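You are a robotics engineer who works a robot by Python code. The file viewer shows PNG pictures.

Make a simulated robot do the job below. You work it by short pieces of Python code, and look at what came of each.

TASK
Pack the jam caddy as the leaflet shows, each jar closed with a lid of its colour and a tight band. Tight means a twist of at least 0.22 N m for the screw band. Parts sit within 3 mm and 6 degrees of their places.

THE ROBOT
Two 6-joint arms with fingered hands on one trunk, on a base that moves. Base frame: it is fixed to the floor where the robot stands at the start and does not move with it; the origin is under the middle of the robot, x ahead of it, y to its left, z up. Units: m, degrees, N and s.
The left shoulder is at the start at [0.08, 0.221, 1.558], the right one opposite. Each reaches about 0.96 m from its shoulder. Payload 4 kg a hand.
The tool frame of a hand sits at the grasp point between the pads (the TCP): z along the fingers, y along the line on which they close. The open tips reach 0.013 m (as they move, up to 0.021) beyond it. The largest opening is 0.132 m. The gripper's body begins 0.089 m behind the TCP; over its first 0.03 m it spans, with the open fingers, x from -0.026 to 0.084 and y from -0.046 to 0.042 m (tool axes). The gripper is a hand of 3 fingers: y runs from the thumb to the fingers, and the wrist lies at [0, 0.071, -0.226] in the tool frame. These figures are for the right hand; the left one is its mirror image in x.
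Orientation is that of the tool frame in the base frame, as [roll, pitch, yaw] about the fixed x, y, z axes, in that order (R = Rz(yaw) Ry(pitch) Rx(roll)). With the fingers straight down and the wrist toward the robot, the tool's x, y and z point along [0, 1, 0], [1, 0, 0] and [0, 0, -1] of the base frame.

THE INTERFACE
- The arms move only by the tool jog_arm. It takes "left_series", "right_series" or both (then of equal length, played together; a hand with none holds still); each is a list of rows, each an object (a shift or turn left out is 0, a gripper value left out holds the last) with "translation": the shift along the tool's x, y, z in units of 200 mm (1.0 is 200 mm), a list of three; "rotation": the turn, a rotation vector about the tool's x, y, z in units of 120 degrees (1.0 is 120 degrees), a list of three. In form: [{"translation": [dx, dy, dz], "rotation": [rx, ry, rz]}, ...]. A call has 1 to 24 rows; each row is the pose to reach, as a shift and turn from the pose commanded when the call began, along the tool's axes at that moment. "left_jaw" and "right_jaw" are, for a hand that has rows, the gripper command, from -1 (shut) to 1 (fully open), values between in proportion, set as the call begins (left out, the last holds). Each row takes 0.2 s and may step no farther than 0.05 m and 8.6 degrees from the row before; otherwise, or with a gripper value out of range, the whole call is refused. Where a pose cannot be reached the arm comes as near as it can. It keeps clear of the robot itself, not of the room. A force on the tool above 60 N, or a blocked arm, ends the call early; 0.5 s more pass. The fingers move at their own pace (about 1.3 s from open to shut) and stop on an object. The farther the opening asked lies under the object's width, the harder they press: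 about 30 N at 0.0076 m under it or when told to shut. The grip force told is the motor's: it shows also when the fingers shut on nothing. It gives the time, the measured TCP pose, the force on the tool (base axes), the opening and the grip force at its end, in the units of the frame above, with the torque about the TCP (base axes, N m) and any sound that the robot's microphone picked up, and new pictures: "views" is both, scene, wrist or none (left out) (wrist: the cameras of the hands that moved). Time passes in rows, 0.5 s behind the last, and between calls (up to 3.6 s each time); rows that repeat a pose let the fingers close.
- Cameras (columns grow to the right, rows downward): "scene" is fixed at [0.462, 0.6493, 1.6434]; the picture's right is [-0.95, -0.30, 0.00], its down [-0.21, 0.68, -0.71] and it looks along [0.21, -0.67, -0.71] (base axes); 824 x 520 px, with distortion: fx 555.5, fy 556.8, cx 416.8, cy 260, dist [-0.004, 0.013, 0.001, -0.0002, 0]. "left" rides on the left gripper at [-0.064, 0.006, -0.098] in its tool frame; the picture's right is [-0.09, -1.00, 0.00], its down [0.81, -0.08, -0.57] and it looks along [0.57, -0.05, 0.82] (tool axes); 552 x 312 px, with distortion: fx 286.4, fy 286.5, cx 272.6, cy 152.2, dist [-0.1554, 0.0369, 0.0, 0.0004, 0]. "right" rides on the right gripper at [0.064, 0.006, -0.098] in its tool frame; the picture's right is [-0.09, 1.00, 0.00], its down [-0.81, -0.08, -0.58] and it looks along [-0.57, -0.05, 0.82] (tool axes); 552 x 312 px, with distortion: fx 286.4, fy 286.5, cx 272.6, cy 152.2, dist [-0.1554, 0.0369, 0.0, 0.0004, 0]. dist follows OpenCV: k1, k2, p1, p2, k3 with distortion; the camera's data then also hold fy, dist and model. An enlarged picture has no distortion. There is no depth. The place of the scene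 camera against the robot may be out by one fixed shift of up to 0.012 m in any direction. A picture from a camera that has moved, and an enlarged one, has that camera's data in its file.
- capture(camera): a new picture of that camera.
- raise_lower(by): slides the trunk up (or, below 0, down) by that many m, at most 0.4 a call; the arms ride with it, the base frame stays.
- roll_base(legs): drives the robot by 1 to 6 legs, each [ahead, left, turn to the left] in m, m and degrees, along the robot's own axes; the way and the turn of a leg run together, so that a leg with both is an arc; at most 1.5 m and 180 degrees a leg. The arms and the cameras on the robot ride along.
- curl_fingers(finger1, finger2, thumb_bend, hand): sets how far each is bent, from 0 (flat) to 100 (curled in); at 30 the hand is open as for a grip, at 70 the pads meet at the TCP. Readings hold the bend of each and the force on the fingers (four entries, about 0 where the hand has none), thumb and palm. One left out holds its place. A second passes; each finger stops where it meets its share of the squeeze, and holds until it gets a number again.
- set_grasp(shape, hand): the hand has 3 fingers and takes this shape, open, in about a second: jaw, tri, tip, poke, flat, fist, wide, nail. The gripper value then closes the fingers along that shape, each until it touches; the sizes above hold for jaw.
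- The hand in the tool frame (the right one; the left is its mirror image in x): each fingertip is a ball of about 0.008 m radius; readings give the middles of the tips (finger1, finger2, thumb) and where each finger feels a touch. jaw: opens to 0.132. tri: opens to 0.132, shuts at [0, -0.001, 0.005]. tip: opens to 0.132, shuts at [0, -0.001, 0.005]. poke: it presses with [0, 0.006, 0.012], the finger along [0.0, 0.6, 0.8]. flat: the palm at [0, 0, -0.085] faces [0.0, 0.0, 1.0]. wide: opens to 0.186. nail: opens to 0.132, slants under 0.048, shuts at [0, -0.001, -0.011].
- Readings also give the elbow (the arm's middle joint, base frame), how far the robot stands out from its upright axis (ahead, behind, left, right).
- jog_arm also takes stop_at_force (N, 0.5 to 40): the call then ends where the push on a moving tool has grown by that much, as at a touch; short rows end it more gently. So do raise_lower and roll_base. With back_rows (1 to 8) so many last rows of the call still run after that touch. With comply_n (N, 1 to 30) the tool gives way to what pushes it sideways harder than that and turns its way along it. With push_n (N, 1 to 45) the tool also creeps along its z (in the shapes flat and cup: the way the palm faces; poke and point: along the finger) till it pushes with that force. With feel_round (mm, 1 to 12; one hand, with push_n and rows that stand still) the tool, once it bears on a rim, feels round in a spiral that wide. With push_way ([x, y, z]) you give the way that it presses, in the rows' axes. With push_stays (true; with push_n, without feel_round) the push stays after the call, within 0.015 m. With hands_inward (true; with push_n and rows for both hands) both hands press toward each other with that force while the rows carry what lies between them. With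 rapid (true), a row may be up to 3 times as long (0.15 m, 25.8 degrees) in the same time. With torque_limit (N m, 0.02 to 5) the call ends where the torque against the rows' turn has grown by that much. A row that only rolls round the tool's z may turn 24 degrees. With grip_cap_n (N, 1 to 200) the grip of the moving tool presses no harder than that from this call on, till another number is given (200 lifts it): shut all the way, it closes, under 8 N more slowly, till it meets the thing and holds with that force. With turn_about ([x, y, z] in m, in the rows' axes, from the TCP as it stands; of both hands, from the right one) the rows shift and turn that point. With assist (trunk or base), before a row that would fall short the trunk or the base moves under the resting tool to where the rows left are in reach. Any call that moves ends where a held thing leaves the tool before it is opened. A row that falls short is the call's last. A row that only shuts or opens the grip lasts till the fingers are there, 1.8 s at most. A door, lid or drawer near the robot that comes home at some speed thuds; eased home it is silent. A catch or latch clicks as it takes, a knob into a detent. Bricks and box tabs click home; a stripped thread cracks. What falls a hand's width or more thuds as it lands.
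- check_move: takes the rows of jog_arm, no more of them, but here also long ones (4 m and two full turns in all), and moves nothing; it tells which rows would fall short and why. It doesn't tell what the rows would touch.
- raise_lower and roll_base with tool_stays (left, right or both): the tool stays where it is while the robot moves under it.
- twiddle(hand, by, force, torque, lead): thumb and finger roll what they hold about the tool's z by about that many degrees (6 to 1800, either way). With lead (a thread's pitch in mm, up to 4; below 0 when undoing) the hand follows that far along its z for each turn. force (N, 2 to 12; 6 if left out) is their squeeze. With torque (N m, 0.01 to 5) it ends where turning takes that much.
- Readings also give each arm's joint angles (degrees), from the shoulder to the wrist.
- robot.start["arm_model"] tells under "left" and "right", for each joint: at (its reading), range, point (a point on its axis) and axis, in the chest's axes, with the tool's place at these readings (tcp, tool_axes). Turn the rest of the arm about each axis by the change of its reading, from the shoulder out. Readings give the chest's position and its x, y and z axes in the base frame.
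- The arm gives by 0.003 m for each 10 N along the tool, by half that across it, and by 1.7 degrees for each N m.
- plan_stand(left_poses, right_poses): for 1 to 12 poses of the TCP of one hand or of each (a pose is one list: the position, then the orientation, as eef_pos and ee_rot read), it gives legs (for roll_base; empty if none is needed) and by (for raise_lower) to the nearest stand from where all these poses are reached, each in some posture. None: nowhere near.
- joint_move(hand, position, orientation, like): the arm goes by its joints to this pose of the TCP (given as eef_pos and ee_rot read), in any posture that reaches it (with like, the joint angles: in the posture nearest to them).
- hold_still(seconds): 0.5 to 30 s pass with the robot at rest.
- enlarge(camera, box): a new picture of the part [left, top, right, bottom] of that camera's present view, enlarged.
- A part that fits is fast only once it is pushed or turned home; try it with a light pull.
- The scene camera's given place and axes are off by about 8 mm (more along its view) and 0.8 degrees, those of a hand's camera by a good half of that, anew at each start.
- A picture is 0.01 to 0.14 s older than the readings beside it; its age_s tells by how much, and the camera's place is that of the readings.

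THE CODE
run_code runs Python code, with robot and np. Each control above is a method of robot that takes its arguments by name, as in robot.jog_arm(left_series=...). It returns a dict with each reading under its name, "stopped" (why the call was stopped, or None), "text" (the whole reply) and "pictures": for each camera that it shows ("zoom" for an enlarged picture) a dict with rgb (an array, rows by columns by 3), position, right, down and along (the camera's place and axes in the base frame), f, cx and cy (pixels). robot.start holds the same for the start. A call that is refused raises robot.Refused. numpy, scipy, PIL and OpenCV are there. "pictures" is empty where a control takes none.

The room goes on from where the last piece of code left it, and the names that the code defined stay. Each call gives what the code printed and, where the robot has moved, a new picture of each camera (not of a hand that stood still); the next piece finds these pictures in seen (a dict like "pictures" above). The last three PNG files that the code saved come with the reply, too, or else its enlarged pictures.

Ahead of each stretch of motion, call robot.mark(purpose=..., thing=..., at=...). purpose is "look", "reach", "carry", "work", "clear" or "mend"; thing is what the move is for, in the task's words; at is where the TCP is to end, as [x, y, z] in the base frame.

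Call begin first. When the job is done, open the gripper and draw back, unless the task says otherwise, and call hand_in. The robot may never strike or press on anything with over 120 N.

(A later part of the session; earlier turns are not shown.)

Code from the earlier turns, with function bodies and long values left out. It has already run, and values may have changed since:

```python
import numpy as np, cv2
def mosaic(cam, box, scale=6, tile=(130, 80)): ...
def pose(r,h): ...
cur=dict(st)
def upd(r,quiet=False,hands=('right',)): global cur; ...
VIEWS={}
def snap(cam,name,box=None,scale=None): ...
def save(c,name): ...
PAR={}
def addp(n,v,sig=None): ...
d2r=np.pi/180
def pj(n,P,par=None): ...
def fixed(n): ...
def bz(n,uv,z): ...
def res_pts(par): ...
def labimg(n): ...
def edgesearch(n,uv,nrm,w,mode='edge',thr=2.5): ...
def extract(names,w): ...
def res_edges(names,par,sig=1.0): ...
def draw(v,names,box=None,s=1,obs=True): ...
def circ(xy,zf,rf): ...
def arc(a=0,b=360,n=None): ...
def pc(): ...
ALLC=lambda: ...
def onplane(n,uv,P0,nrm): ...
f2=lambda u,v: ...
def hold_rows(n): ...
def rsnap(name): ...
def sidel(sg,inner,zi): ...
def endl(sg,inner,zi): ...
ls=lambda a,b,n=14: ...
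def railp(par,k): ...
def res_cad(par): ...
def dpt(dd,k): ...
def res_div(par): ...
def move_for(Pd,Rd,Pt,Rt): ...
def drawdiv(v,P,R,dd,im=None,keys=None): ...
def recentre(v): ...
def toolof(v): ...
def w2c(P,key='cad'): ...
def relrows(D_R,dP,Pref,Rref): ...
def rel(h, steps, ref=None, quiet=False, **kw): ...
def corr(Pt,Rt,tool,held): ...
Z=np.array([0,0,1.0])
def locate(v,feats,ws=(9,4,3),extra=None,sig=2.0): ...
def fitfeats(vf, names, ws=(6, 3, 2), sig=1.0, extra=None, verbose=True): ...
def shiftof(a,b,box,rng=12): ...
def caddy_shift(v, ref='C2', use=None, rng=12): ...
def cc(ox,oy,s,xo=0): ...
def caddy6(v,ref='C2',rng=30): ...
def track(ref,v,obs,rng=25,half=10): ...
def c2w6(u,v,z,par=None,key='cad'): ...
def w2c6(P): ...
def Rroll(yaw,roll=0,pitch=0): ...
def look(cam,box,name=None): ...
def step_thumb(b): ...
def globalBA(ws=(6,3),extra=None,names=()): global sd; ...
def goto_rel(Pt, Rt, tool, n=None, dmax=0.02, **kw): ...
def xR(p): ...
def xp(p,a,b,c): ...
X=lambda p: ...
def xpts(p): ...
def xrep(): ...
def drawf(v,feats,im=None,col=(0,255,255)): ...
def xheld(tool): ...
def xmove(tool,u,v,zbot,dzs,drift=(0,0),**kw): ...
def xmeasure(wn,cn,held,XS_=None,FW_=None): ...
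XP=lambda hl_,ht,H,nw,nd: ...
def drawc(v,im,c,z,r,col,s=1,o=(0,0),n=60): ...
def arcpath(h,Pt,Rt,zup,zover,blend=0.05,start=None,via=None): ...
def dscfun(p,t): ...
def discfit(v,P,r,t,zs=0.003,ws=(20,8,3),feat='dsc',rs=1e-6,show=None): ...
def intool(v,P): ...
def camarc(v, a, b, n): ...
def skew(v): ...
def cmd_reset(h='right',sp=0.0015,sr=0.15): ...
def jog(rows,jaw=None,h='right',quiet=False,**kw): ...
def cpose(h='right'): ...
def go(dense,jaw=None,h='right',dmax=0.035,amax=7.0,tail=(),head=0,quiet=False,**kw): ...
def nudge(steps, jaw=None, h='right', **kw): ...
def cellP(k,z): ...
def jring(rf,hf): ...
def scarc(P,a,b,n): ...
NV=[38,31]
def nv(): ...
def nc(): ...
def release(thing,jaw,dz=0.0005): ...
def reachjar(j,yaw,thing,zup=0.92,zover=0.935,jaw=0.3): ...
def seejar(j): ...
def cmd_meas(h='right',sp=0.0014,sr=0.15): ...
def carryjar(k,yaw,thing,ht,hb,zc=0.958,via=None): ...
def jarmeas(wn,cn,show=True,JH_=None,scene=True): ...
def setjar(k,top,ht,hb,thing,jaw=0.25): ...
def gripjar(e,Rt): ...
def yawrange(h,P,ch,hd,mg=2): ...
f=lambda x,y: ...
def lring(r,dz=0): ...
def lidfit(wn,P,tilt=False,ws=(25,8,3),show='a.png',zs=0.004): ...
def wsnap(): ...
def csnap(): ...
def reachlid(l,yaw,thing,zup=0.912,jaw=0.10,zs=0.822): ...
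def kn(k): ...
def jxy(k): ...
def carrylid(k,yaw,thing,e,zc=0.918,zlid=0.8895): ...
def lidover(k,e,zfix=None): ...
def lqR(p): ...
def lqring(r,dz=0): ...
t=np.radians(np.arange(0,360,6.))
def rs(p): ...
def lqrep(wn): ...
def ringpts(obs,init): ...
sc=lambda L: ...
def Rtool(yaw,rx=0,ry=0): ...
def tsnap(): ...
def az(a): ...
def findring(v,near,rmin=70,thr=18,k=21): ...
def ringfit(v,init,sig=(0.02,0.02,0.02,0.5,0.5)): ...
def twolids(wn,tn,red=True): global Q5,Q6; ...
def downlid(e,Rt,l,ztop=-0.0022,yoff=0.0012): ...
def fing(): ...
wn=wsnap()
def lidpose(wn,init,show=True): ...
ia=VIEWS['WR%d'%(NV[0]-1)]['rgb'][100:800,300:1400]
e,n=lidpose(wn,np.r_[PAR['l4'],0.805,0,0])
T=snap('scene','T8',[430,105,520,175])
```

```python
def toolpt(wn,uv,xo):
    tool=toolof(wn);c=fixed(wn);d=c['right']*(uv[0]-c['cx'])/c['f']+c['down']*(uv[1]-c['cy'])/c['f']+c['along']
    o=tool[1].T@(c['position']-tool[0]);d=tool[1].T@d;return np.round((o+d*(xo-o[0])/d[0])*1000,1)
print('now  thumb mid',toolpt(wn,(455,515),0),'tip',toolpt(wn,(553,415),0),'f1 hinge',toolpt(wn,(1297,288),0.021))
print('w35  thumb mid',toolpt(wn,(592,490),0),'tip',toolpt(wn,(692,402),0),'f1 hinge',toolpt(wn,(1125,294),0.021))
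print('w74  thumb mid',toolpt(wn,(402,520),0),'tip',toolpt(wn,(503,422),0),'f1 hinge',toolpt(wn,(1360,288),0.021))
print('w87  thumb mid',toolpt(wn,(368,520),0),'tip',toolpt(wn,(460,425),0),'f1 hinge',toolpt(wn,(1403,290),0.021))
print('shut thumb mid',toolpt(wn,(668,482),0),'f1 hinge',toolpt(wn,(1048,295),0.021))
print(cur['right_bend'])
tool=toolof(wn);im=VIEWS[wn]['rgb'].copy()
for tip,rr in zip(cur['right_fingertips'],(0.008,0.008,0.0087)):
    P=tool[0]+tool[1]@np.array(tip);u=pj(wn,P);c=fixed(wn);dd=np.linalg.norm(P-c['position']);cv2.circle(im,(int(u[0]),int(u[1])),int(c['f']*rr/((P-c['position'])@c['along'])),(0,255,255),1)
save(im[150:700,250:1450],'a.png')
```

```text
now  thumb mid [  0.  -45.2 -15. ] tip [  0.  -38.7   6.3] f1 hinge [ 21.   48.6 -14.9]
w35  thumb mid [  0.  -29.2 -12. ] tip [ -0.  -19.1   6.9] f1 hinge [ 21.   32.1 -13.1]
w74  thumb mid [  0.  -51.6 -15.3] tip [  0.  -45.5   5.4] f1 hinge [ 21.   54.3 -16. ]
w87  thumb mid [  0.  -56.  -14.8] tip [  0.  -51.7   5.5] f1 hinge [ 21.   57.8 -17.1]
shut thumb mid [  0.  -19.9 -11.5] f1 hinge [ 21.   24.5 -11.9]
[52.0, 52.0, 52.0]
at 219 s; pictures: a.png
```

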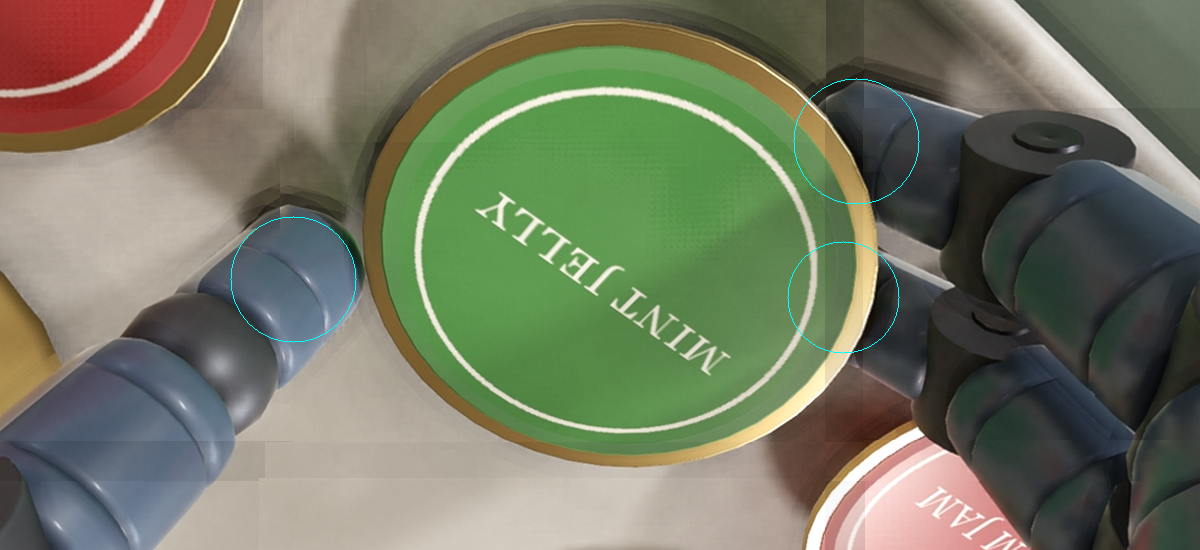

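```python
def curl(h='right',**kw):
    r=upd(robot.curl_fingers(hand=h,**kw),hands=(h,));fing();print(cur[h+'_bend']);return r
bf=lambda y:30+(74.4-y)/1.66
bt=lambda y:30+(y+74.6)/1.65
curl(finger1=bf(48.5),finger2=bf(48.5))
wn=wsnap();e,n=lidpose(wn,np.r_[PAR['l4'],0.803,0,0])
```

```text
t 220.5 stop None
  right [0.6803, -0.5646, 0.8011] [180.0, -0.2, -48.0] F [1.4, 0.4, 0.4] T [-0.03, 0.04, 0.0] w 0.0718 g 0.1 q [83.6, -3.4, 0.0, 100.2, 36.0, -79.0, 114.5]
tips [ 47.2  46.6 -39.3] [5.5 6.4 3.4] sum 86.2 forces [0.1, 0.0, 0.1, 0.0, 0.0, 0.0] touch 
[46.0, 46.0, 52.0]
lid in tool [-1.   3.1 -0.8] tilt about x,y [ 0.3 -0.4] top z at f1,f2,thumb [-0.7 -0.6 -1. ] world [ 0.6772 -0.566   0.8021]
at 221 s; pictures: scene, right, a.png
```

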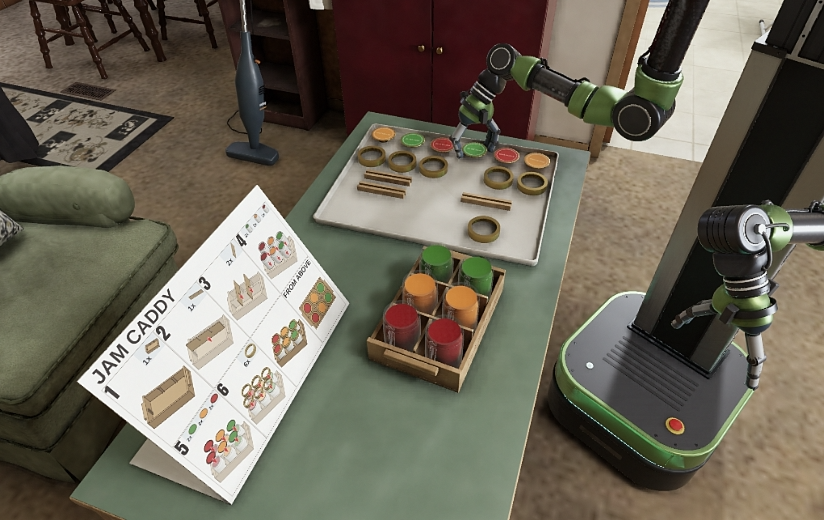

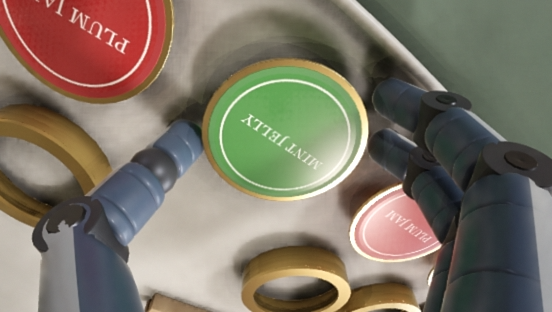

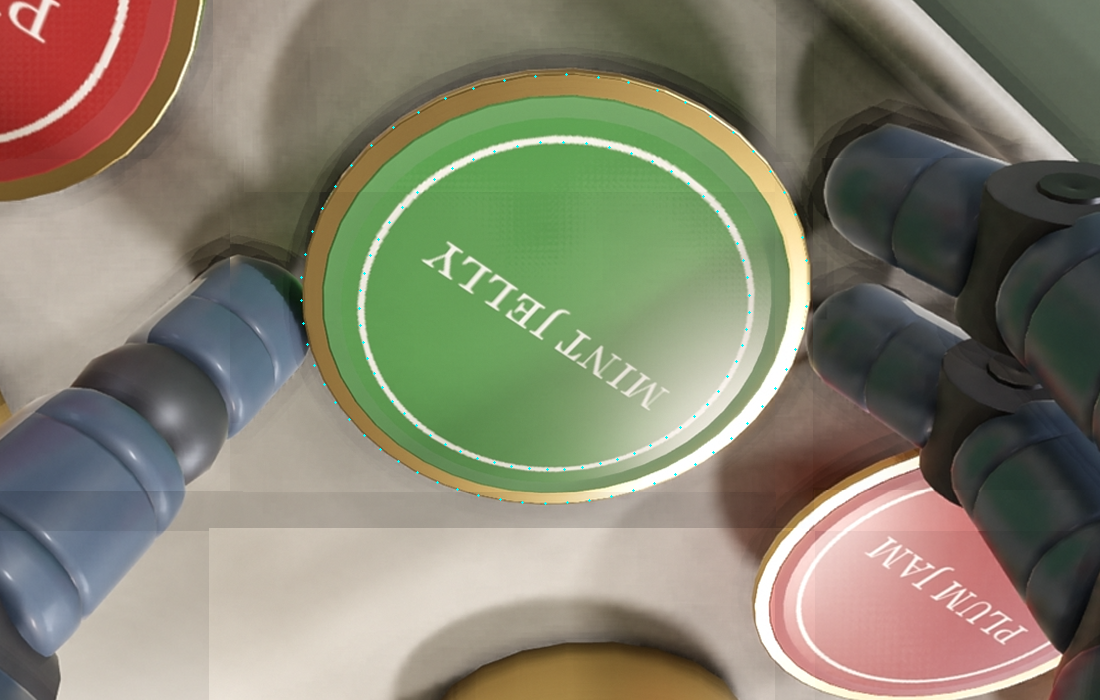

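```python
R=cpose()[1];d=R@np.array([-0.0006,-0.0072,0])
r=nudge([d*k-Z*z for k,z in ((0.15,0.001),(0.4,0.0018),(0.65,0.0021),(0.85,0.0021),(1,0.0021))]);fing()
wn=wsnap();e,n=lidpose(wn,np.r_[0.6772,-0.566,0.802,0,0])
```

```text
t 222.2 stop None
  right [0.6856, -0.5597, 0.801] [-179.9, -0.2, -48.0] F [-0.4, -0.2, 5.0] T [-0.11, 0.13, 0.01] w 0.0733 g 2.9 q [82.5, -3.0, 0.0, 99.6, 35.8, -78.1, 115.2]
tips [ 50.2  50.1 -37.8] [4.7 5.1 4.7] sum 88.0 forces [2.4, 1.3, 0.0, 0.1, 0.6, 0.1] touch [[0.01, 0.0519, 0.0135], [-0.0132, 0.0518, 0.0149], [-0.0029, -0.0411, 0.0143]]
lid in tool [ 0.4 10.5 -1.6] tilt about x,y [1.6 1. ] top z at f1,f2,thumb [-0.6 -0.9 -2.6] world [ 0.6776 -0.5669  0.8023]
at 222 s; pictures: scene, right, a.png
```

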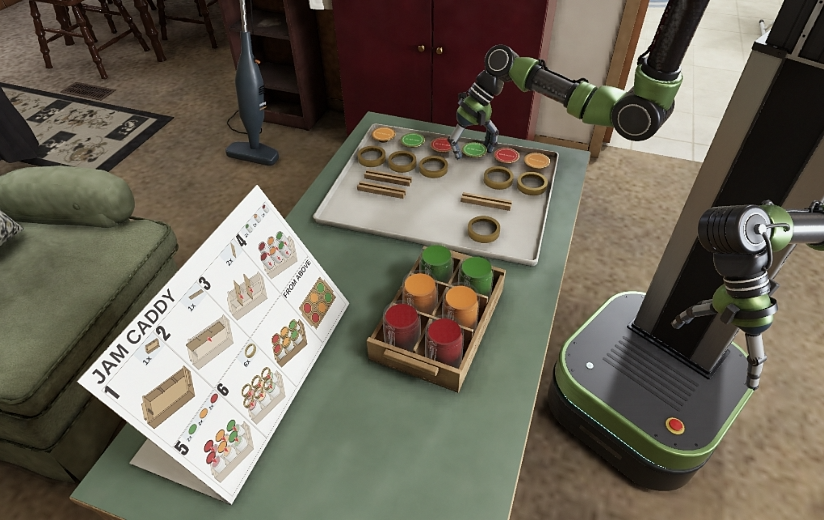

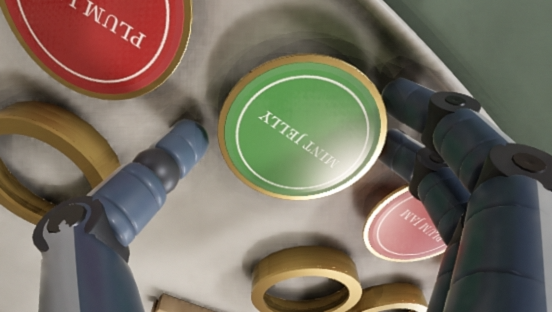

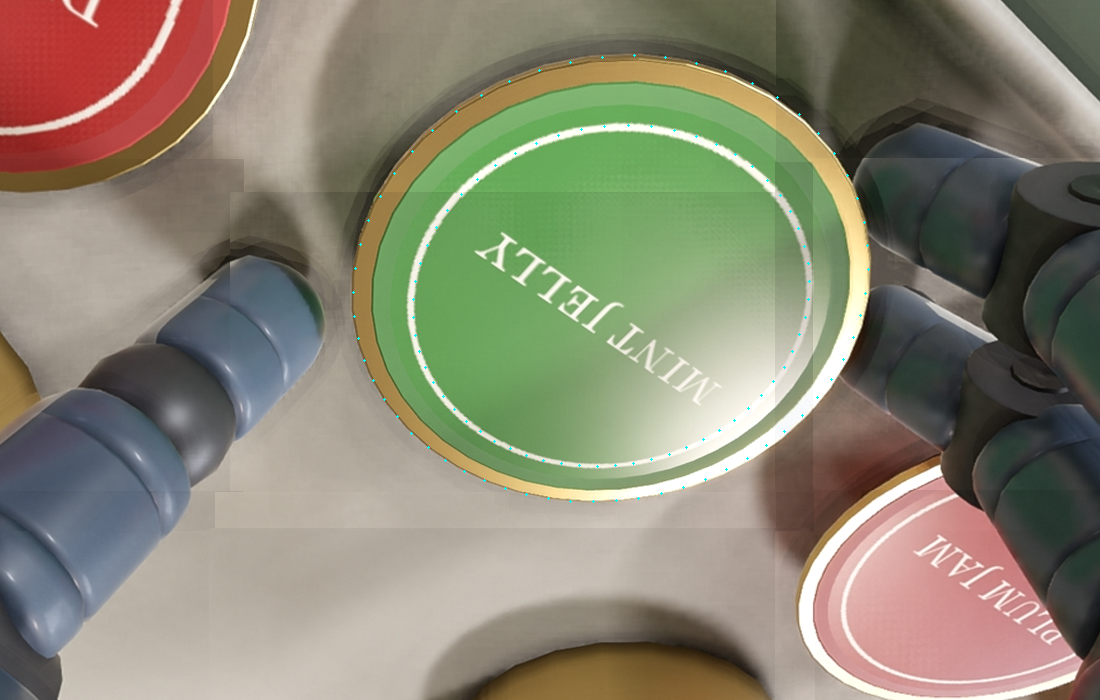

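```python
r=nudge([Z*0.0008,Z*0.0016]);fing()
wn=wsnap();e,n=lidpose(wn,np.r_[0.6776,-0.5669,0.802,0,0])
curl(thumb_bend=bt(e[1]*1000-41.3))
wn=wsnap();e,n=lidpose(wn,np.r_[0.6776,-0.5669,0.802,0,0])
```

```text
t 223.0 stop None
  right [0.6857, -0.5601, 0.8014] [179.9, -0.2, -48.0] F [0.2, -0.3, 1.1] T [-0.05, 0.01, -0.01] w 0.0738 g 0.5 q [82.5, -3.0, 0.0, 99.7, 35.6, -78.4, 115.3]
tips [ 49.6  48.5 -37.8] [6.3 5.2 4.7] sum 86.8 forces [0.7, 0.2, 0.0, 0.0, 0.0, 0.1] touch [[0.0096, 0.0513, 0.0151], None, None]
lid in tool [ 0.2 10.4 -1.4] tilt about x,y [1.6 0.4] top z at f1,f2,thumb [-0.4 -0.6 -2.3] world [ 0.6777 -0.567   0.8024]
t 223.8 stop None
  right [0.686, -0.5602, 0.8] [180.0, -0.2, -48.0] F [1.0, -0.6, 1.5] T [-0.03, 0.0, -0.01] w 0.0681 g 0.7 q [82.6, -3.0, 0.0, 99.7, 35.7, -78.3, 115.2]
tips [ 48.1  49.2 -33.1] [5.6 5.6 4. ] sum 81.8 forces [0.5, 0.1, 0.0, 0.0, 0.0, 0.0] touch [[0.009, 0.0527, 0.0144], None, None]
[45.0, 45.0, 56.0]
lid in tool [-0.2 10.3 -1.7] tilt about x,y [1.9 0.1] top z at f1,f2,thumb [-0.6 -0.7 -2.8] world [ 0.6778 -0.5669  0.8021]
at 224 s; pictures: scene, right, a.png
```

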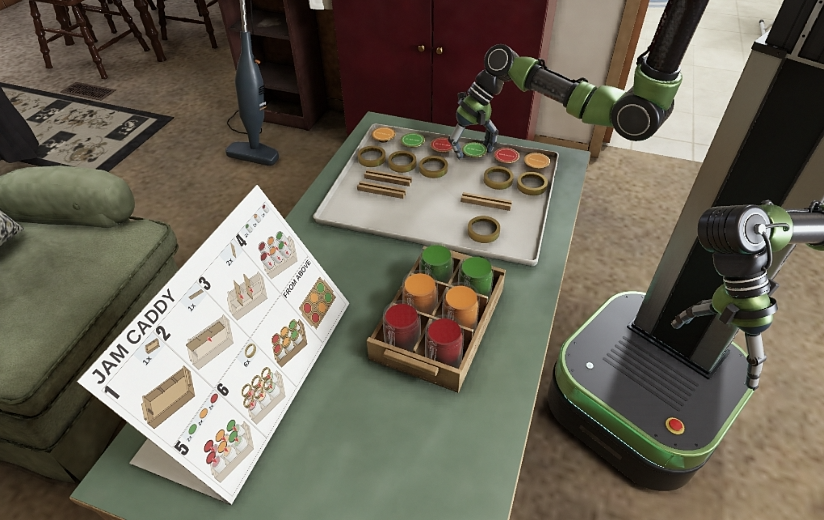

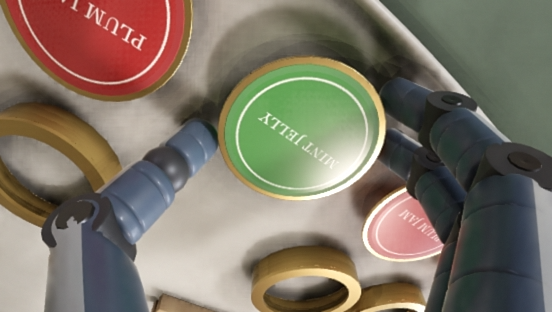

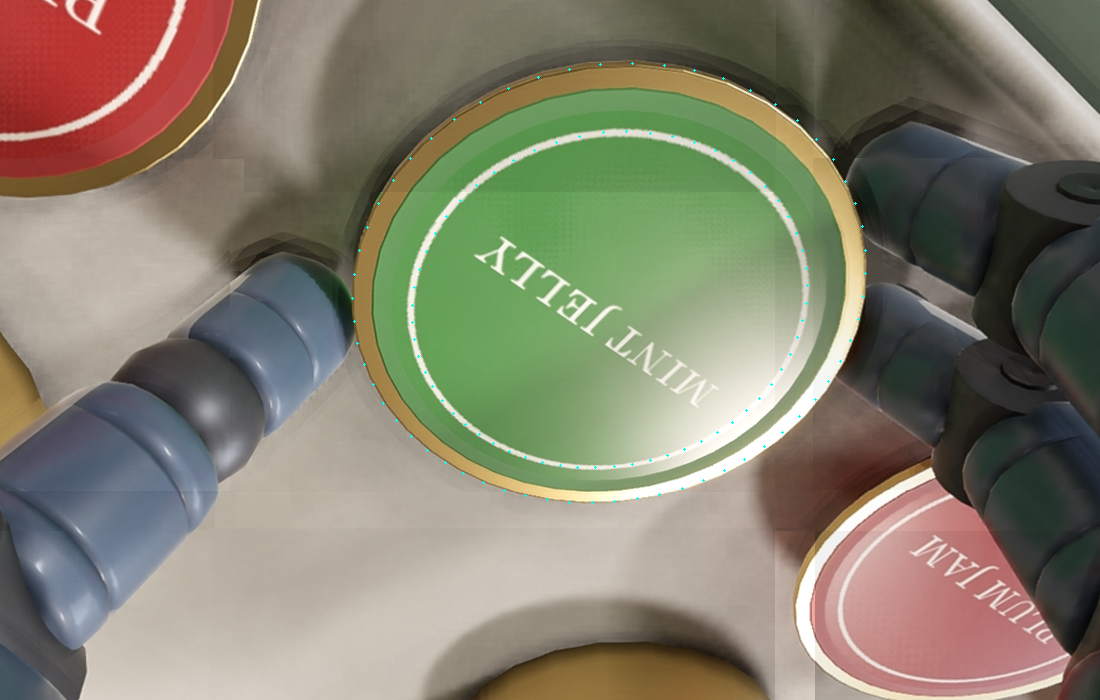

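```python
curl(thumb_bend=58.8)
wn=wsnap();e,n=lidpose(wn,np.r_[0.6776,-0.5669,0.803,0,0])
```

```text
t 224.7 stop None
  right [0.6861, -0.5602, 0.8001] [180.0, -0.2, -48.0] F [-0.3, -0.2, 0.3] T [-0.02, 0.0, 0.02] w 0.0636 g 0.6 q [82.6, -3.0, 0.0, 99.7, 35.7, -78.3, 115.2]
tips [ 48.1  49.2 -28.9] [5.6 5.6 3.9] sum 77.6 forces [0.2, 0.2, 0.0, 0.0, 0.7, 0.1] touch [None, None, [-0.0022, -0.0277, 0.01]]
[45.0, 45.0, 58.0]
lid in tool [-1.  11.9 -1.1] tilt about x,y [1.5 3. ] top z at f1,f2,thumb [ 0.3 -0.7 -1.9] world [ 0.6766 -0.5678  0.8017]
at 225 s; pictures: scene, right, a.png
```

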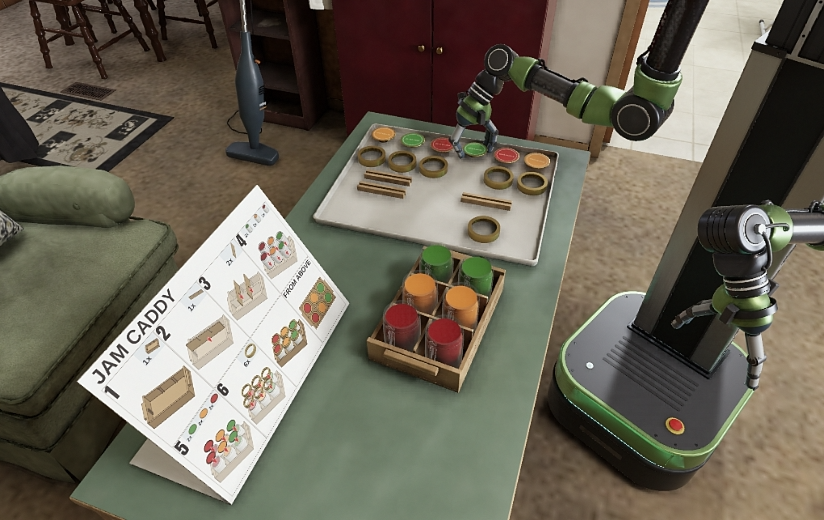

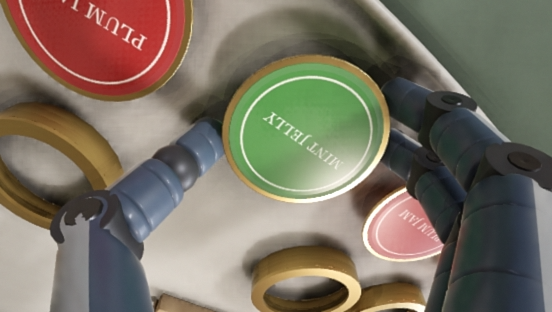

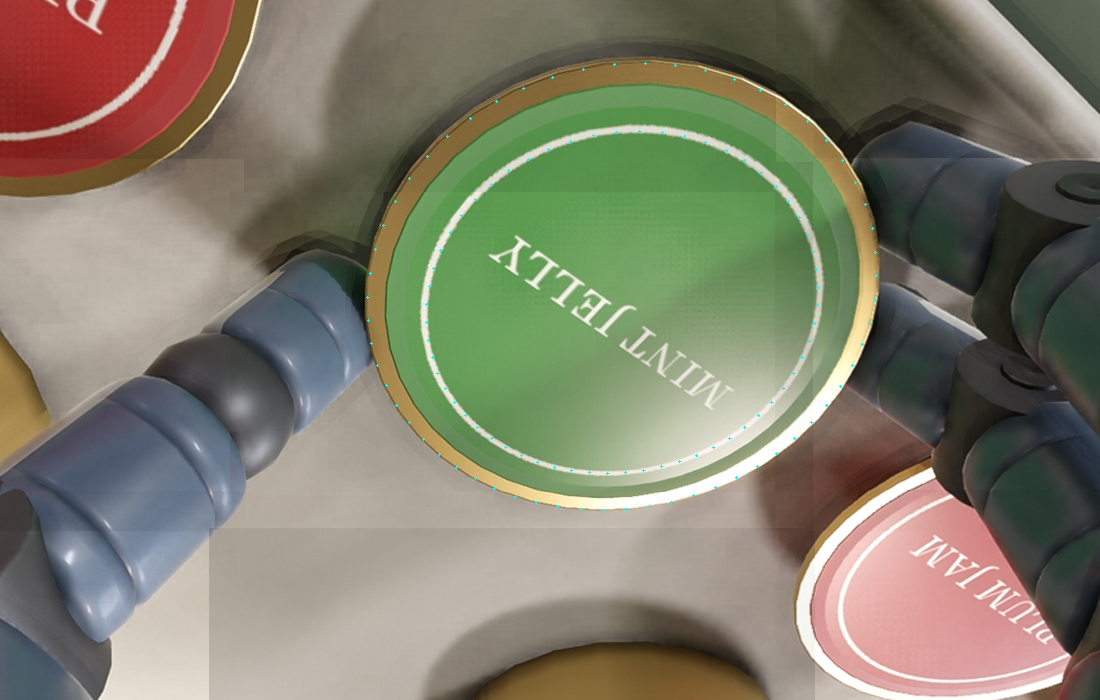

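```python
wn=wsnap();e,n=lidpose(wn,np.r_[0.6766,-0.5678,0.803,0,0],show=False)
robot.mark(purpose='carry',thing='green lid',at=[float(x) for x in np.r_[jxy((-1,-1)),0.88]])
r=nudge([Z*0.001,Z*0.003,Z*0.005]);fing()
wn=wsnap();e,n=lidpose(wn,np.r_[0.6766,-0.5678,0.807,0,0],show=False)
upd(robot.hold_still(seconds=3));fing()
wn=wsnap();e,n=lidpose(wn,np.r_[0.6766,-0.5678,0.807,0,0])
```

```text
lid in tool [-0.1 11.6 -2. ] tilt about x,y [1.9 3.1] top z at f1,f2,thumb [-0.5 -1.5 -3.1] world [ 0.6775 -0.5683  0.8027]
t 225.8 stop None
  right [0.685, -0.5599, 0.8047] [180.0, -0.2, -48.0] F [0.4, -0.4, 1.0] T [0.0, 0.0, 0.01] w 0.064 g 0.1 q [82.6, -3.1, 0.0, 100.5, 35.7, -78.9, 115.6]
tips [ 48.1  49.2 -28.9] [5.6 5.6 3.9] sum 77.6 forces [0.1, 0.2, 0.0, 0.0, 0.1, 0.0] touch 
lid in tool [ 0.4 11.2 -2.1] tilt about x,y [3.1 7.3] top z at f1,f2,thumb [ 0.8 -1.7 -3.9] world [ 0.6772 -0.5674  0.8068]
t 228.8 stop None
  right [0.6849, -0.5599, 0.8047] [180.0, -0.2, -48.0] F [0.1, 0.6, -0.5] T [-0.01, 0.02, 0.02] w 0.064 g 0.1 q [82.6, -3.1, 0.0, 100.6, 35.7, -78.9, 115.6]
tips [ 48.1  49.2 -28.9] [5.6 5.6 3.9] sum 77.6 forces [0.1, 0.1, 0.1, 0.0, 0.3, 0.0] touch 
lid in tool [-0.1 11.6 -1.4] tilt about x,y [4.3 8.2] top z at f1,f2,thumb [ 2.4 -0.5 -3.9] world [ 0.6764 -0.5673  0.8061]
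at 229 s; pictures: scene, right, a.png
```

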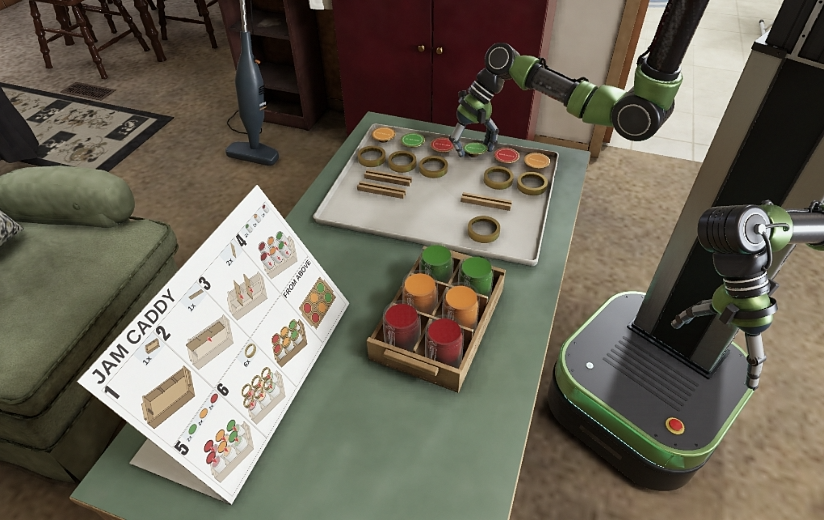

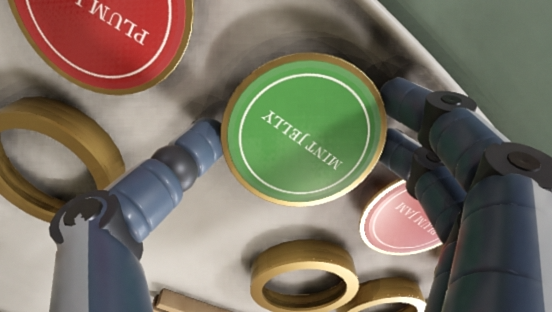

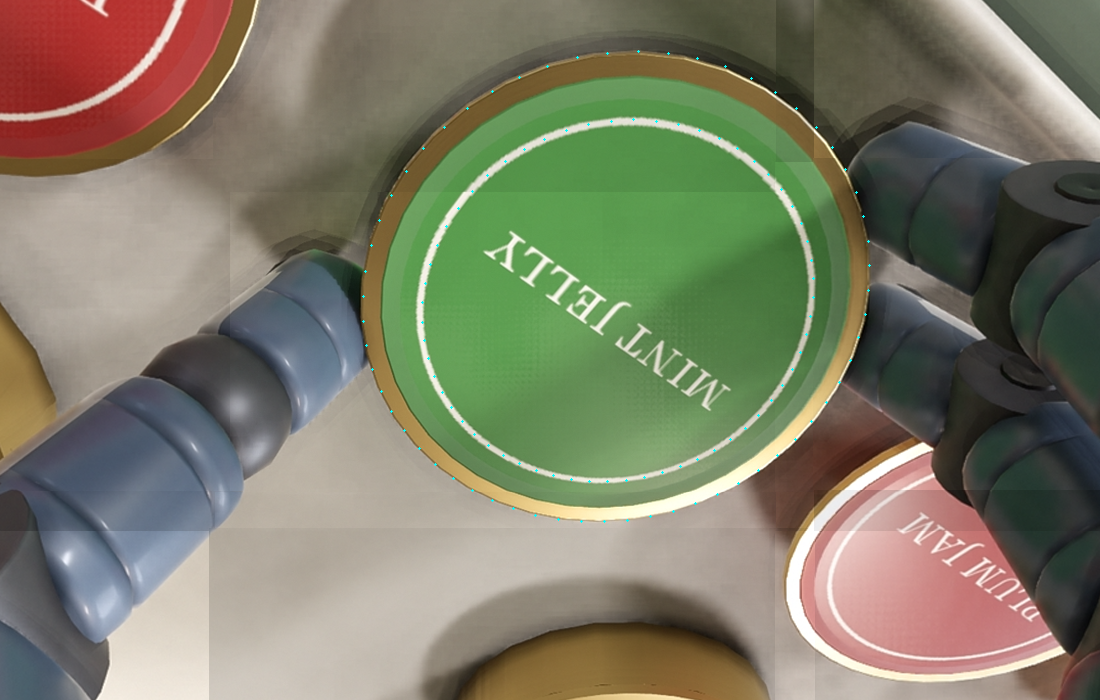

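```python
robot.mark(purpose='mend',thing='green lid',at=[float(x) for x in cpose()[0]-Z*0.0043])
r=nudge([-Z*0.002,-Z*0.0036,-Z*0.0042]);fing()
wn=wsnap();e,n=lidpose(wn,np.r_[0.6766,-0.5678,0.803,0,0],show=False)
curl(thumb_bend=bt(-36))
wn=wsnap();e,n=lidpose(wn,np.r_[0.6766,-0.5678,0.802,0,0])
```

```text
t 229.7 stop None
  right [0.6862, -0.5588, 0.8018] [180.0, -0.2, -48.0] F [-0.5, -0.1, 0.3] T [0.01, -0.01, 0.01] w 0.0638 g 0.4 q [82.5, -3.0, 0.0, 99.8, 35.7, -78.4, 115.3]
tips [ 48.1  49.2 -28.9] [5.6 5.6 3.9] sum 77.6 forces [0.0, 0.0, 0.1, 0.1, 0.1, 0.0] touch 
lid in tool [-0.1 11.5 -1.7] tilt about x,y [2.8 4.6] top z at f1,f2,thumb [ 0.6 -1.  -3.3] world [ 0.6771 -0.5665  0.8034]
t 230.7 stop None
  right [0.686, -0.5588, 0.8017] [180.0, -0.2, -48.0] F [0.3, 0.5, 0.6] T [0.01, 0.02, 0.01] w 0.0713 g 0.0 q [82.5, -3.1, 0.0, 99.9, 35.7, -78.4, 115.3]
tips [ 48.1  49.2 -36.1] [5.6 5.6 4.6] sum 84.8 forces [0.0, 0.0, 0.1, 0.1, 0.0, 0.0] touch 
[45.0, 45.0, 54.0]
lid in tool [-0.5 11.2 -0.5] tilt about x,y [1.3 1. ] top z at f1,f2,thumb [ 0.4  0.1 -1.2] world [ 0.6768 -0.566   0.8021]
at 231 s; pictures: scene, right, a.png
```

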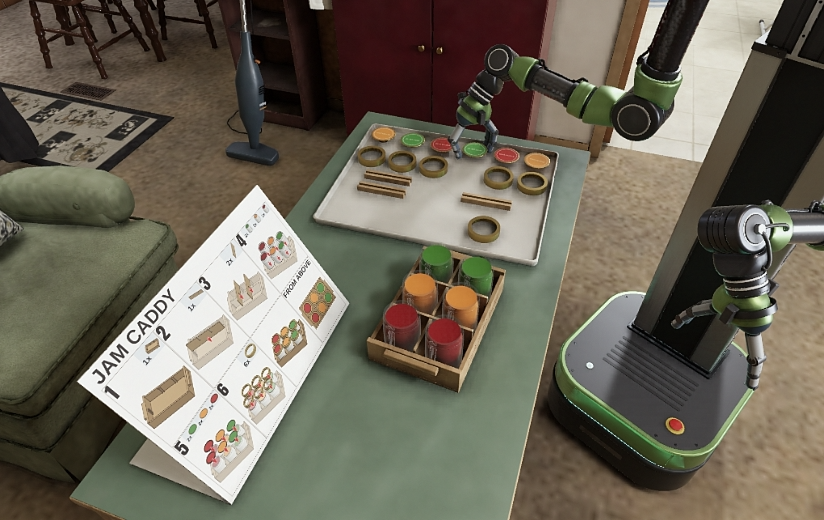

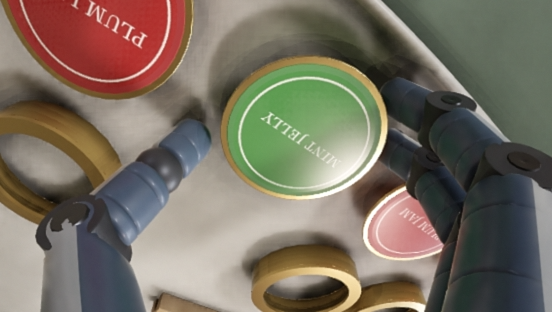

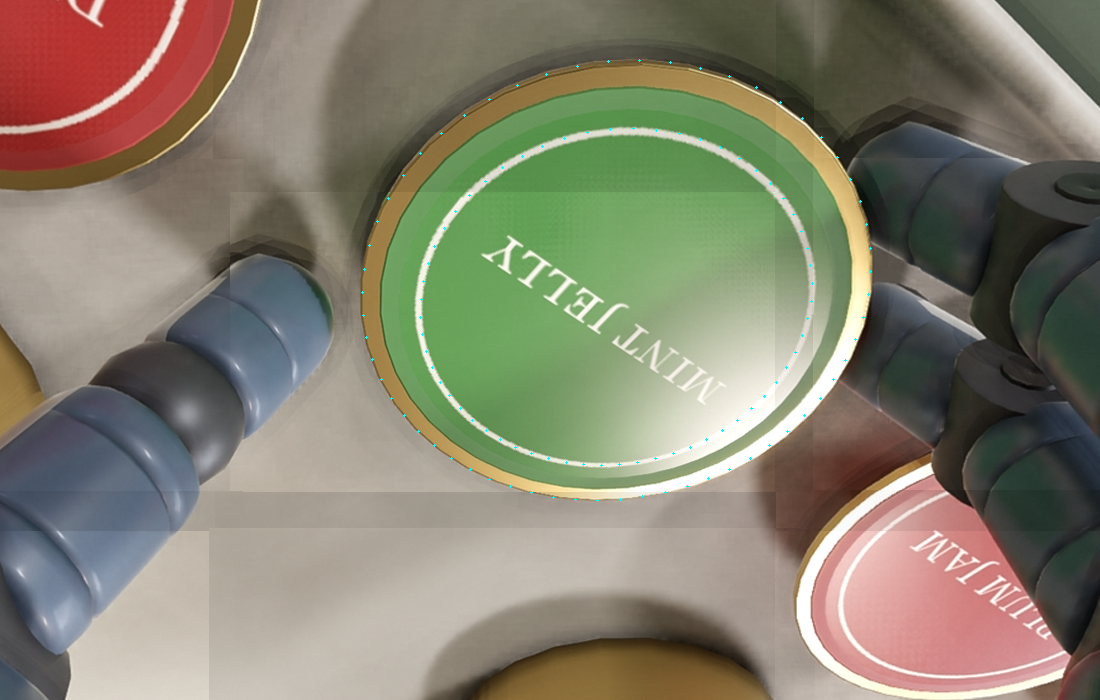

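```python
r=nudge([-Z*0.001]);
curl(finger1=bf(40.5),finger2=bf(40.5),thumb_bend=bt(-30.4))
def quick(name=None):
    # one enlarged picture of the lid, all of the same instant
    wn=nv();c=mosaic('right',[180,40,364,144+66],scale=3,tile=(200,176)) if False else None
    p=robot.enlarge(camera='right',box=[170,30,410,230])['pictures']['zoom']
    c=dict(p);c['tool']=pose(cur,'right');c['cam']='right';VIEWS[wn]=c;addp('v_'+wn,np.zeros(6),[0.0004]*3+[0.06*d2r]*3);PAR['v_'+wn]=recentre(wn).copy()
    return wn
wq=quick();print(VIEWS[wq]['rgb'].shape,VIEWS[wq]['f'])
wn=wsnap();e,n=lidpose(wn,np.r_[0.680,-0.563,0.806,0,0]);save(VIEWS[wq]['rgb'],'b.png')
```

```text
t 231.3 stop None
  right [0.6857, -0.559, 0.8011] [180.0, -0.2, -48.0] F [-0.5, 0.0, 1.5] T [-0.03, 0.04, -0.04] w 0.0714 g 1.1 q [82.6, -3.0, 0.0, 99.7, 35.7, -78.4, 115.2]
t 232.6 stop None
  right [0.6858, -0.5593, 0.8011] [180.0, -0.2, -48.0] F [-0.5, -0.2, 0.4] T [0.0, 0.04, -0.02] w 0.0617 g 0.5 q [82.6, -2.9, 0.0, 99.7, 35.7, -78.4, 115.2]
tips [ 45.   40.5 -30.5] [6.1 4.6 3.6] sum 73.2 forces [0.2, 0.6, 0.0, 0.1, 0.4, 0.0] touch [None, [-0.0128, 0.0421, 0.0119], [-0.0027, -0.032, 0.012]]
[48.0, 50.0, 57.0]
(315, 552, 3) 424.3
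lid in tool [ 0.7  9.5 -4.6] tilt about x,y [-6.5 13.5] top z at f1,f2,thumb [ -5.9 -10.7  -1. ] world [ 0.679  -0.5666  0.8055]
at 233 s; pictures: scene, right, a.png, b.png
```

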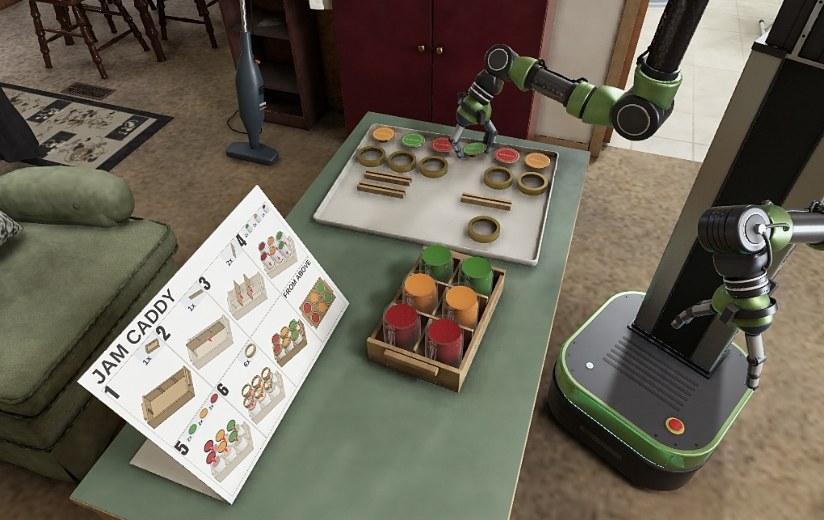

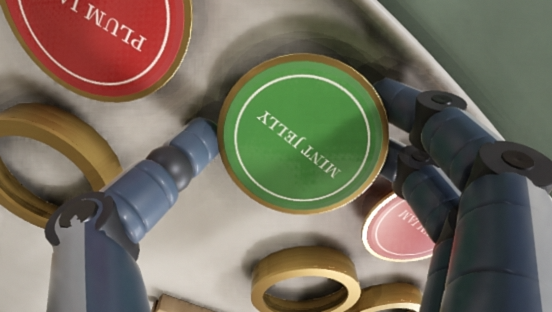

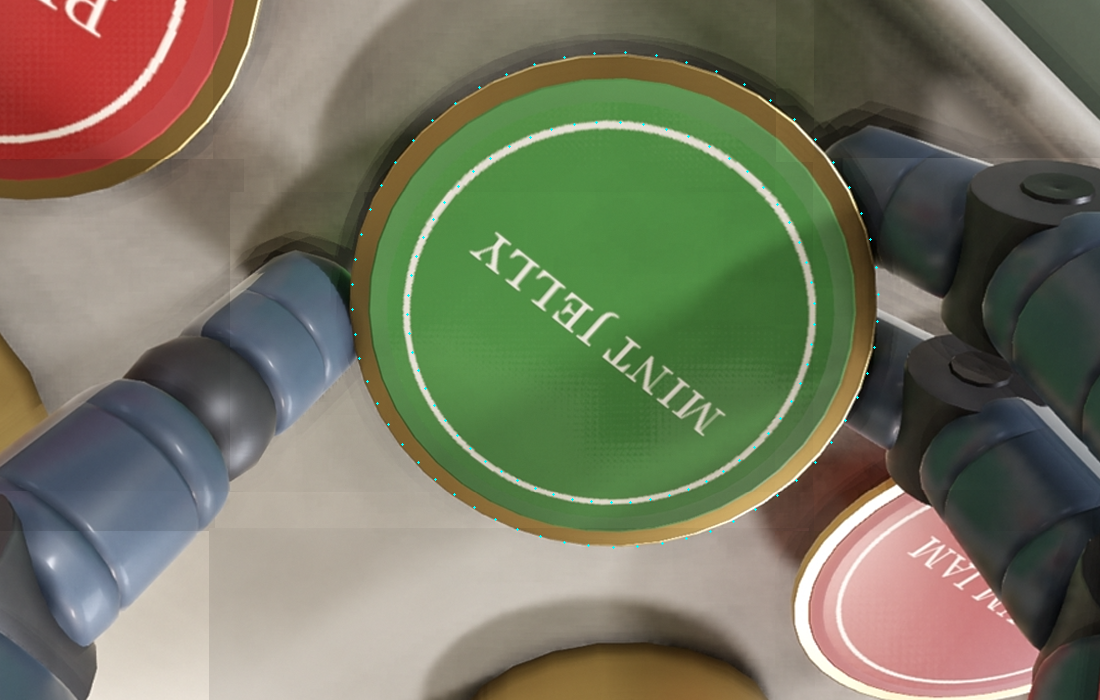

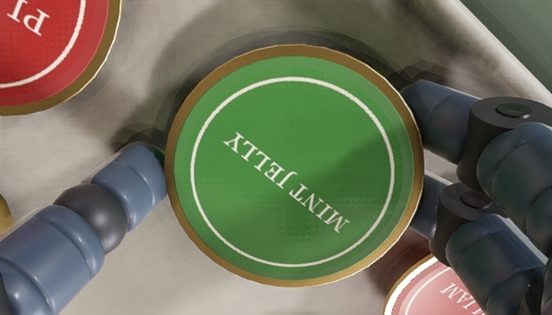

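```python
r=nudge([Z*0.0005],grip_cap_n=5)
curl(finger1=bf(48),finger2=bf(48),thumb_bend=bt(-35))
wn=wsnap();e,n=lidpose(wn,np.r_[0.679,-0.566,0.802,0,0])
```

```text
t 233.4 stop stopped in row 1 (right hand): the held thing left the tool; the commanded pose is now the measured one
  right [0.6858, -0.5592, 0.8011] [180.0, -0.2, -48.0] F [-0.1, -0.9, 0.8] T [0.0, 0.01, 0.01] w 0.0618 g 0.2 q [82.6, -2.9, 0.0, 99.7, 35.7, -78.4, 115.2]
    ['stopped in row 1 (right hand): the held thing left the tool; the commanded pose is now the measured one']
t 234.9 stop None
  right [0.6858, -0.5593, 0.801] [-179.9, -0.2, -48.0] F [-0.6, -0.4, 1.1] T [-0.01, -0.01, -0.02] w 0.0688 g 0.2 q [82.6, -3.0, 0.0, 99.6, 35.8, -78.4, 115.1]
tips [ 49.2  49.1 -33.7] [6.1 5.6 3.4] sum 82.8 forces [0.2, 0.0, 0.0, 0.1, 0.6, 0.0] touch [None, None, [-0.0016, -0.0367, 0.0142]]
[45.0, 45.0, 55.0]
lid in tool [-0.3  7.6 -2.2] tilt about x,y [ 1.1 -1. ] top z at f1,f2,thumb [-1.8 -1.4 -2.8] world [ 0.6798 -0.5646  0.8029]
at 235 s; pictures: scene, right, a.png
```

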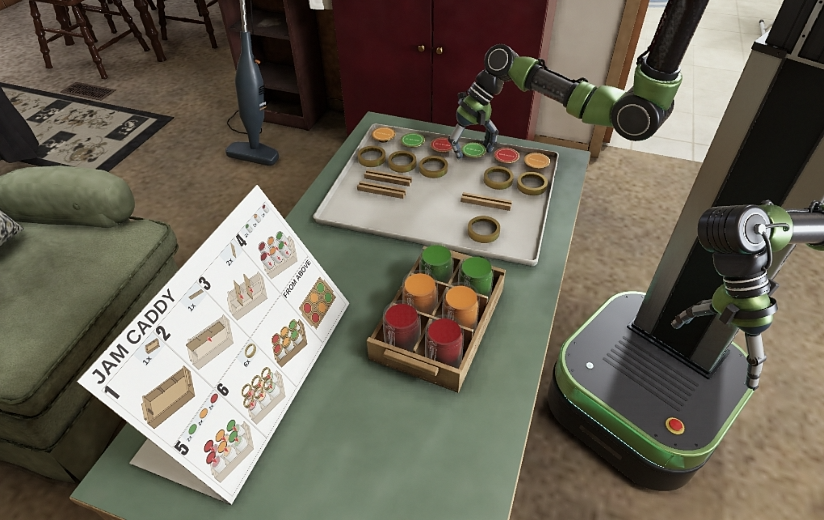

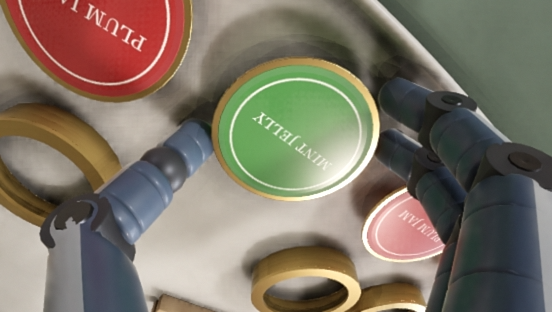

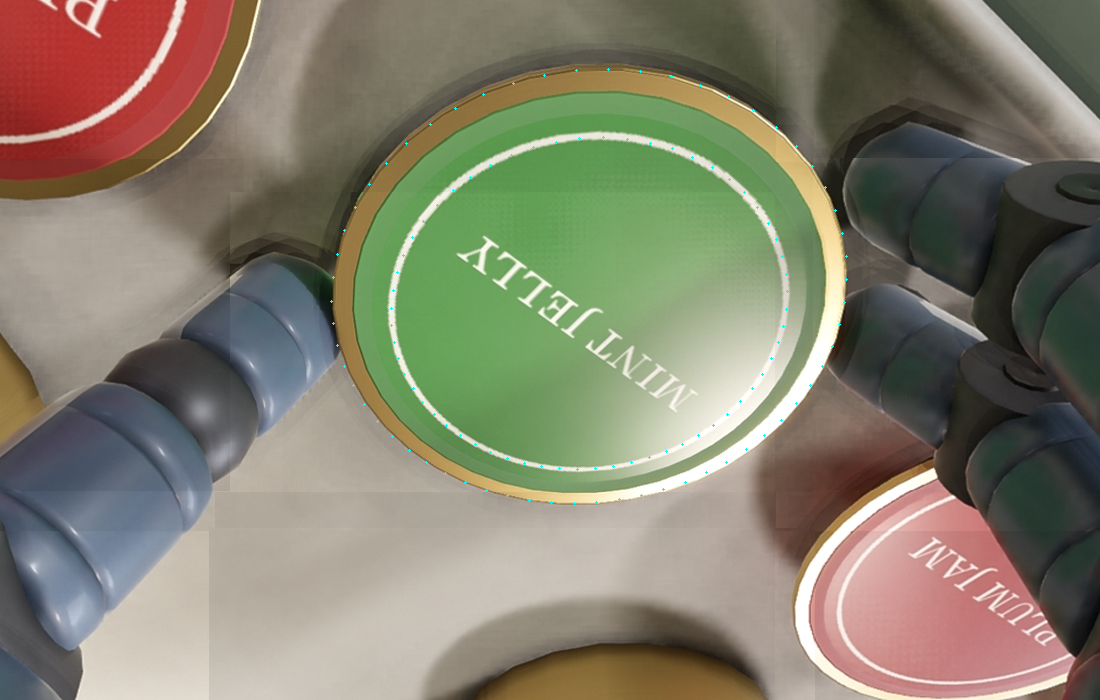

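```python
r=nudge([Z*0.0007])
yp,yt=46.0,-33.5
for i in range(3):
    curl(finger1=bf(yp),finger2=bf(yp),thumb_bend=bt(yt))
    wn=wsnap();e,n=lidpose(wn,np.r_[0.6798,-0.5646,0.803,0,0])
    yp-=0.8;yt+=0.8
    if abs(np.degrees(np.arctan2(n[1],-n[2])))>4: break
```

```text
t 235.6 stop None
  right [0.6861, -0.5599, 0.8018] [180.0, -0.2, -48.0] F [-0.3, -0.4, 0.1] T [0.01, -0.01, 0.03] w 0.0709 g 0.1 q [82.6, -3.0, 0.0, 99.9, 35.7, -78.5, 115.3]
t 236.4 stop None
  right [0.6861, -0.56, 0.8018] [180.0, -0.2, -48.0] F [0.0, -0.4, -0.4] T [-0.01, 0.01, -0.01] w 0.0675 g 0.1 q [82.6, -3.0, 0.0, 99.9, 35.7, -78.5, 115.3]
tips [ 45.5  46.5 -35.1] [6.7 5.6 4. ] sum 81.1 forces [0.1, 0.1, 0.0, 0.0, 0.0, 0.0] touch 
[47.0, 47.0, 54.0]
lid in tool [-1.1  7.4  0.5] tilt about x,y [-0.1  0.5] top z at f1,f2,thumb [0.6 0.4 0.5] world [ 0.6802 -0.5648  0.8018]
t 237.3 stop None
  right [0.6861, -0.56, 0.8018] [180.0, -0.2, -48.0] F [0.0, -0.7, -0.1] T [0.01, -0.01, -0.02] w 0.066 g 0.2 q [82.6, -3.0, 0.0, 99.9, 35.7, -78.5, 115.3]
tips [ 45.5  46.5 -34.6] [6.7 5.6 4.4] sum 80.6 forces [0.1, 0.0, 0.1, 0.1, 0.1, 0.0] touch 
[47.0, 47.0, 55.0]
lid in tool [-0.4  7.7 -1. ] tilt about x,y [ 0.  -1.1] top z at f1,f2,thumb [-1.2 -0.8 -1. ] world [ 0.6805 -0.5655  0.8033]
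t 238.2 stop None
  right [0.6861, -0.56, 0.8018] [180.0, -0.2, -48.0] F [-0.2, 0.0, 1.3] T [0.0, 0.0, 0.02] w 0.0644 g 0.1 q [82.6, -3.0, 0.0, 99.8, 35.7, -78.5, 115.3]
tips [ 44.9  44.9 -34.6] [6.2 4.8 4.4] sum 79.5 forces [0.1, 0.1, 0.0, 0.0, 0.2, 0.0] touch 
[48.0, 48.0, 55.0]
lid in tool [-0.3  7.6 -0.5] tilt about x,y [-0.2  2. ] top z at f1,f2,thumb [-0.3 -1.  -0.4] world [ 0.6806 -0.5655  0.8027]
at 238 s; pictures: scene, right, a.png
```

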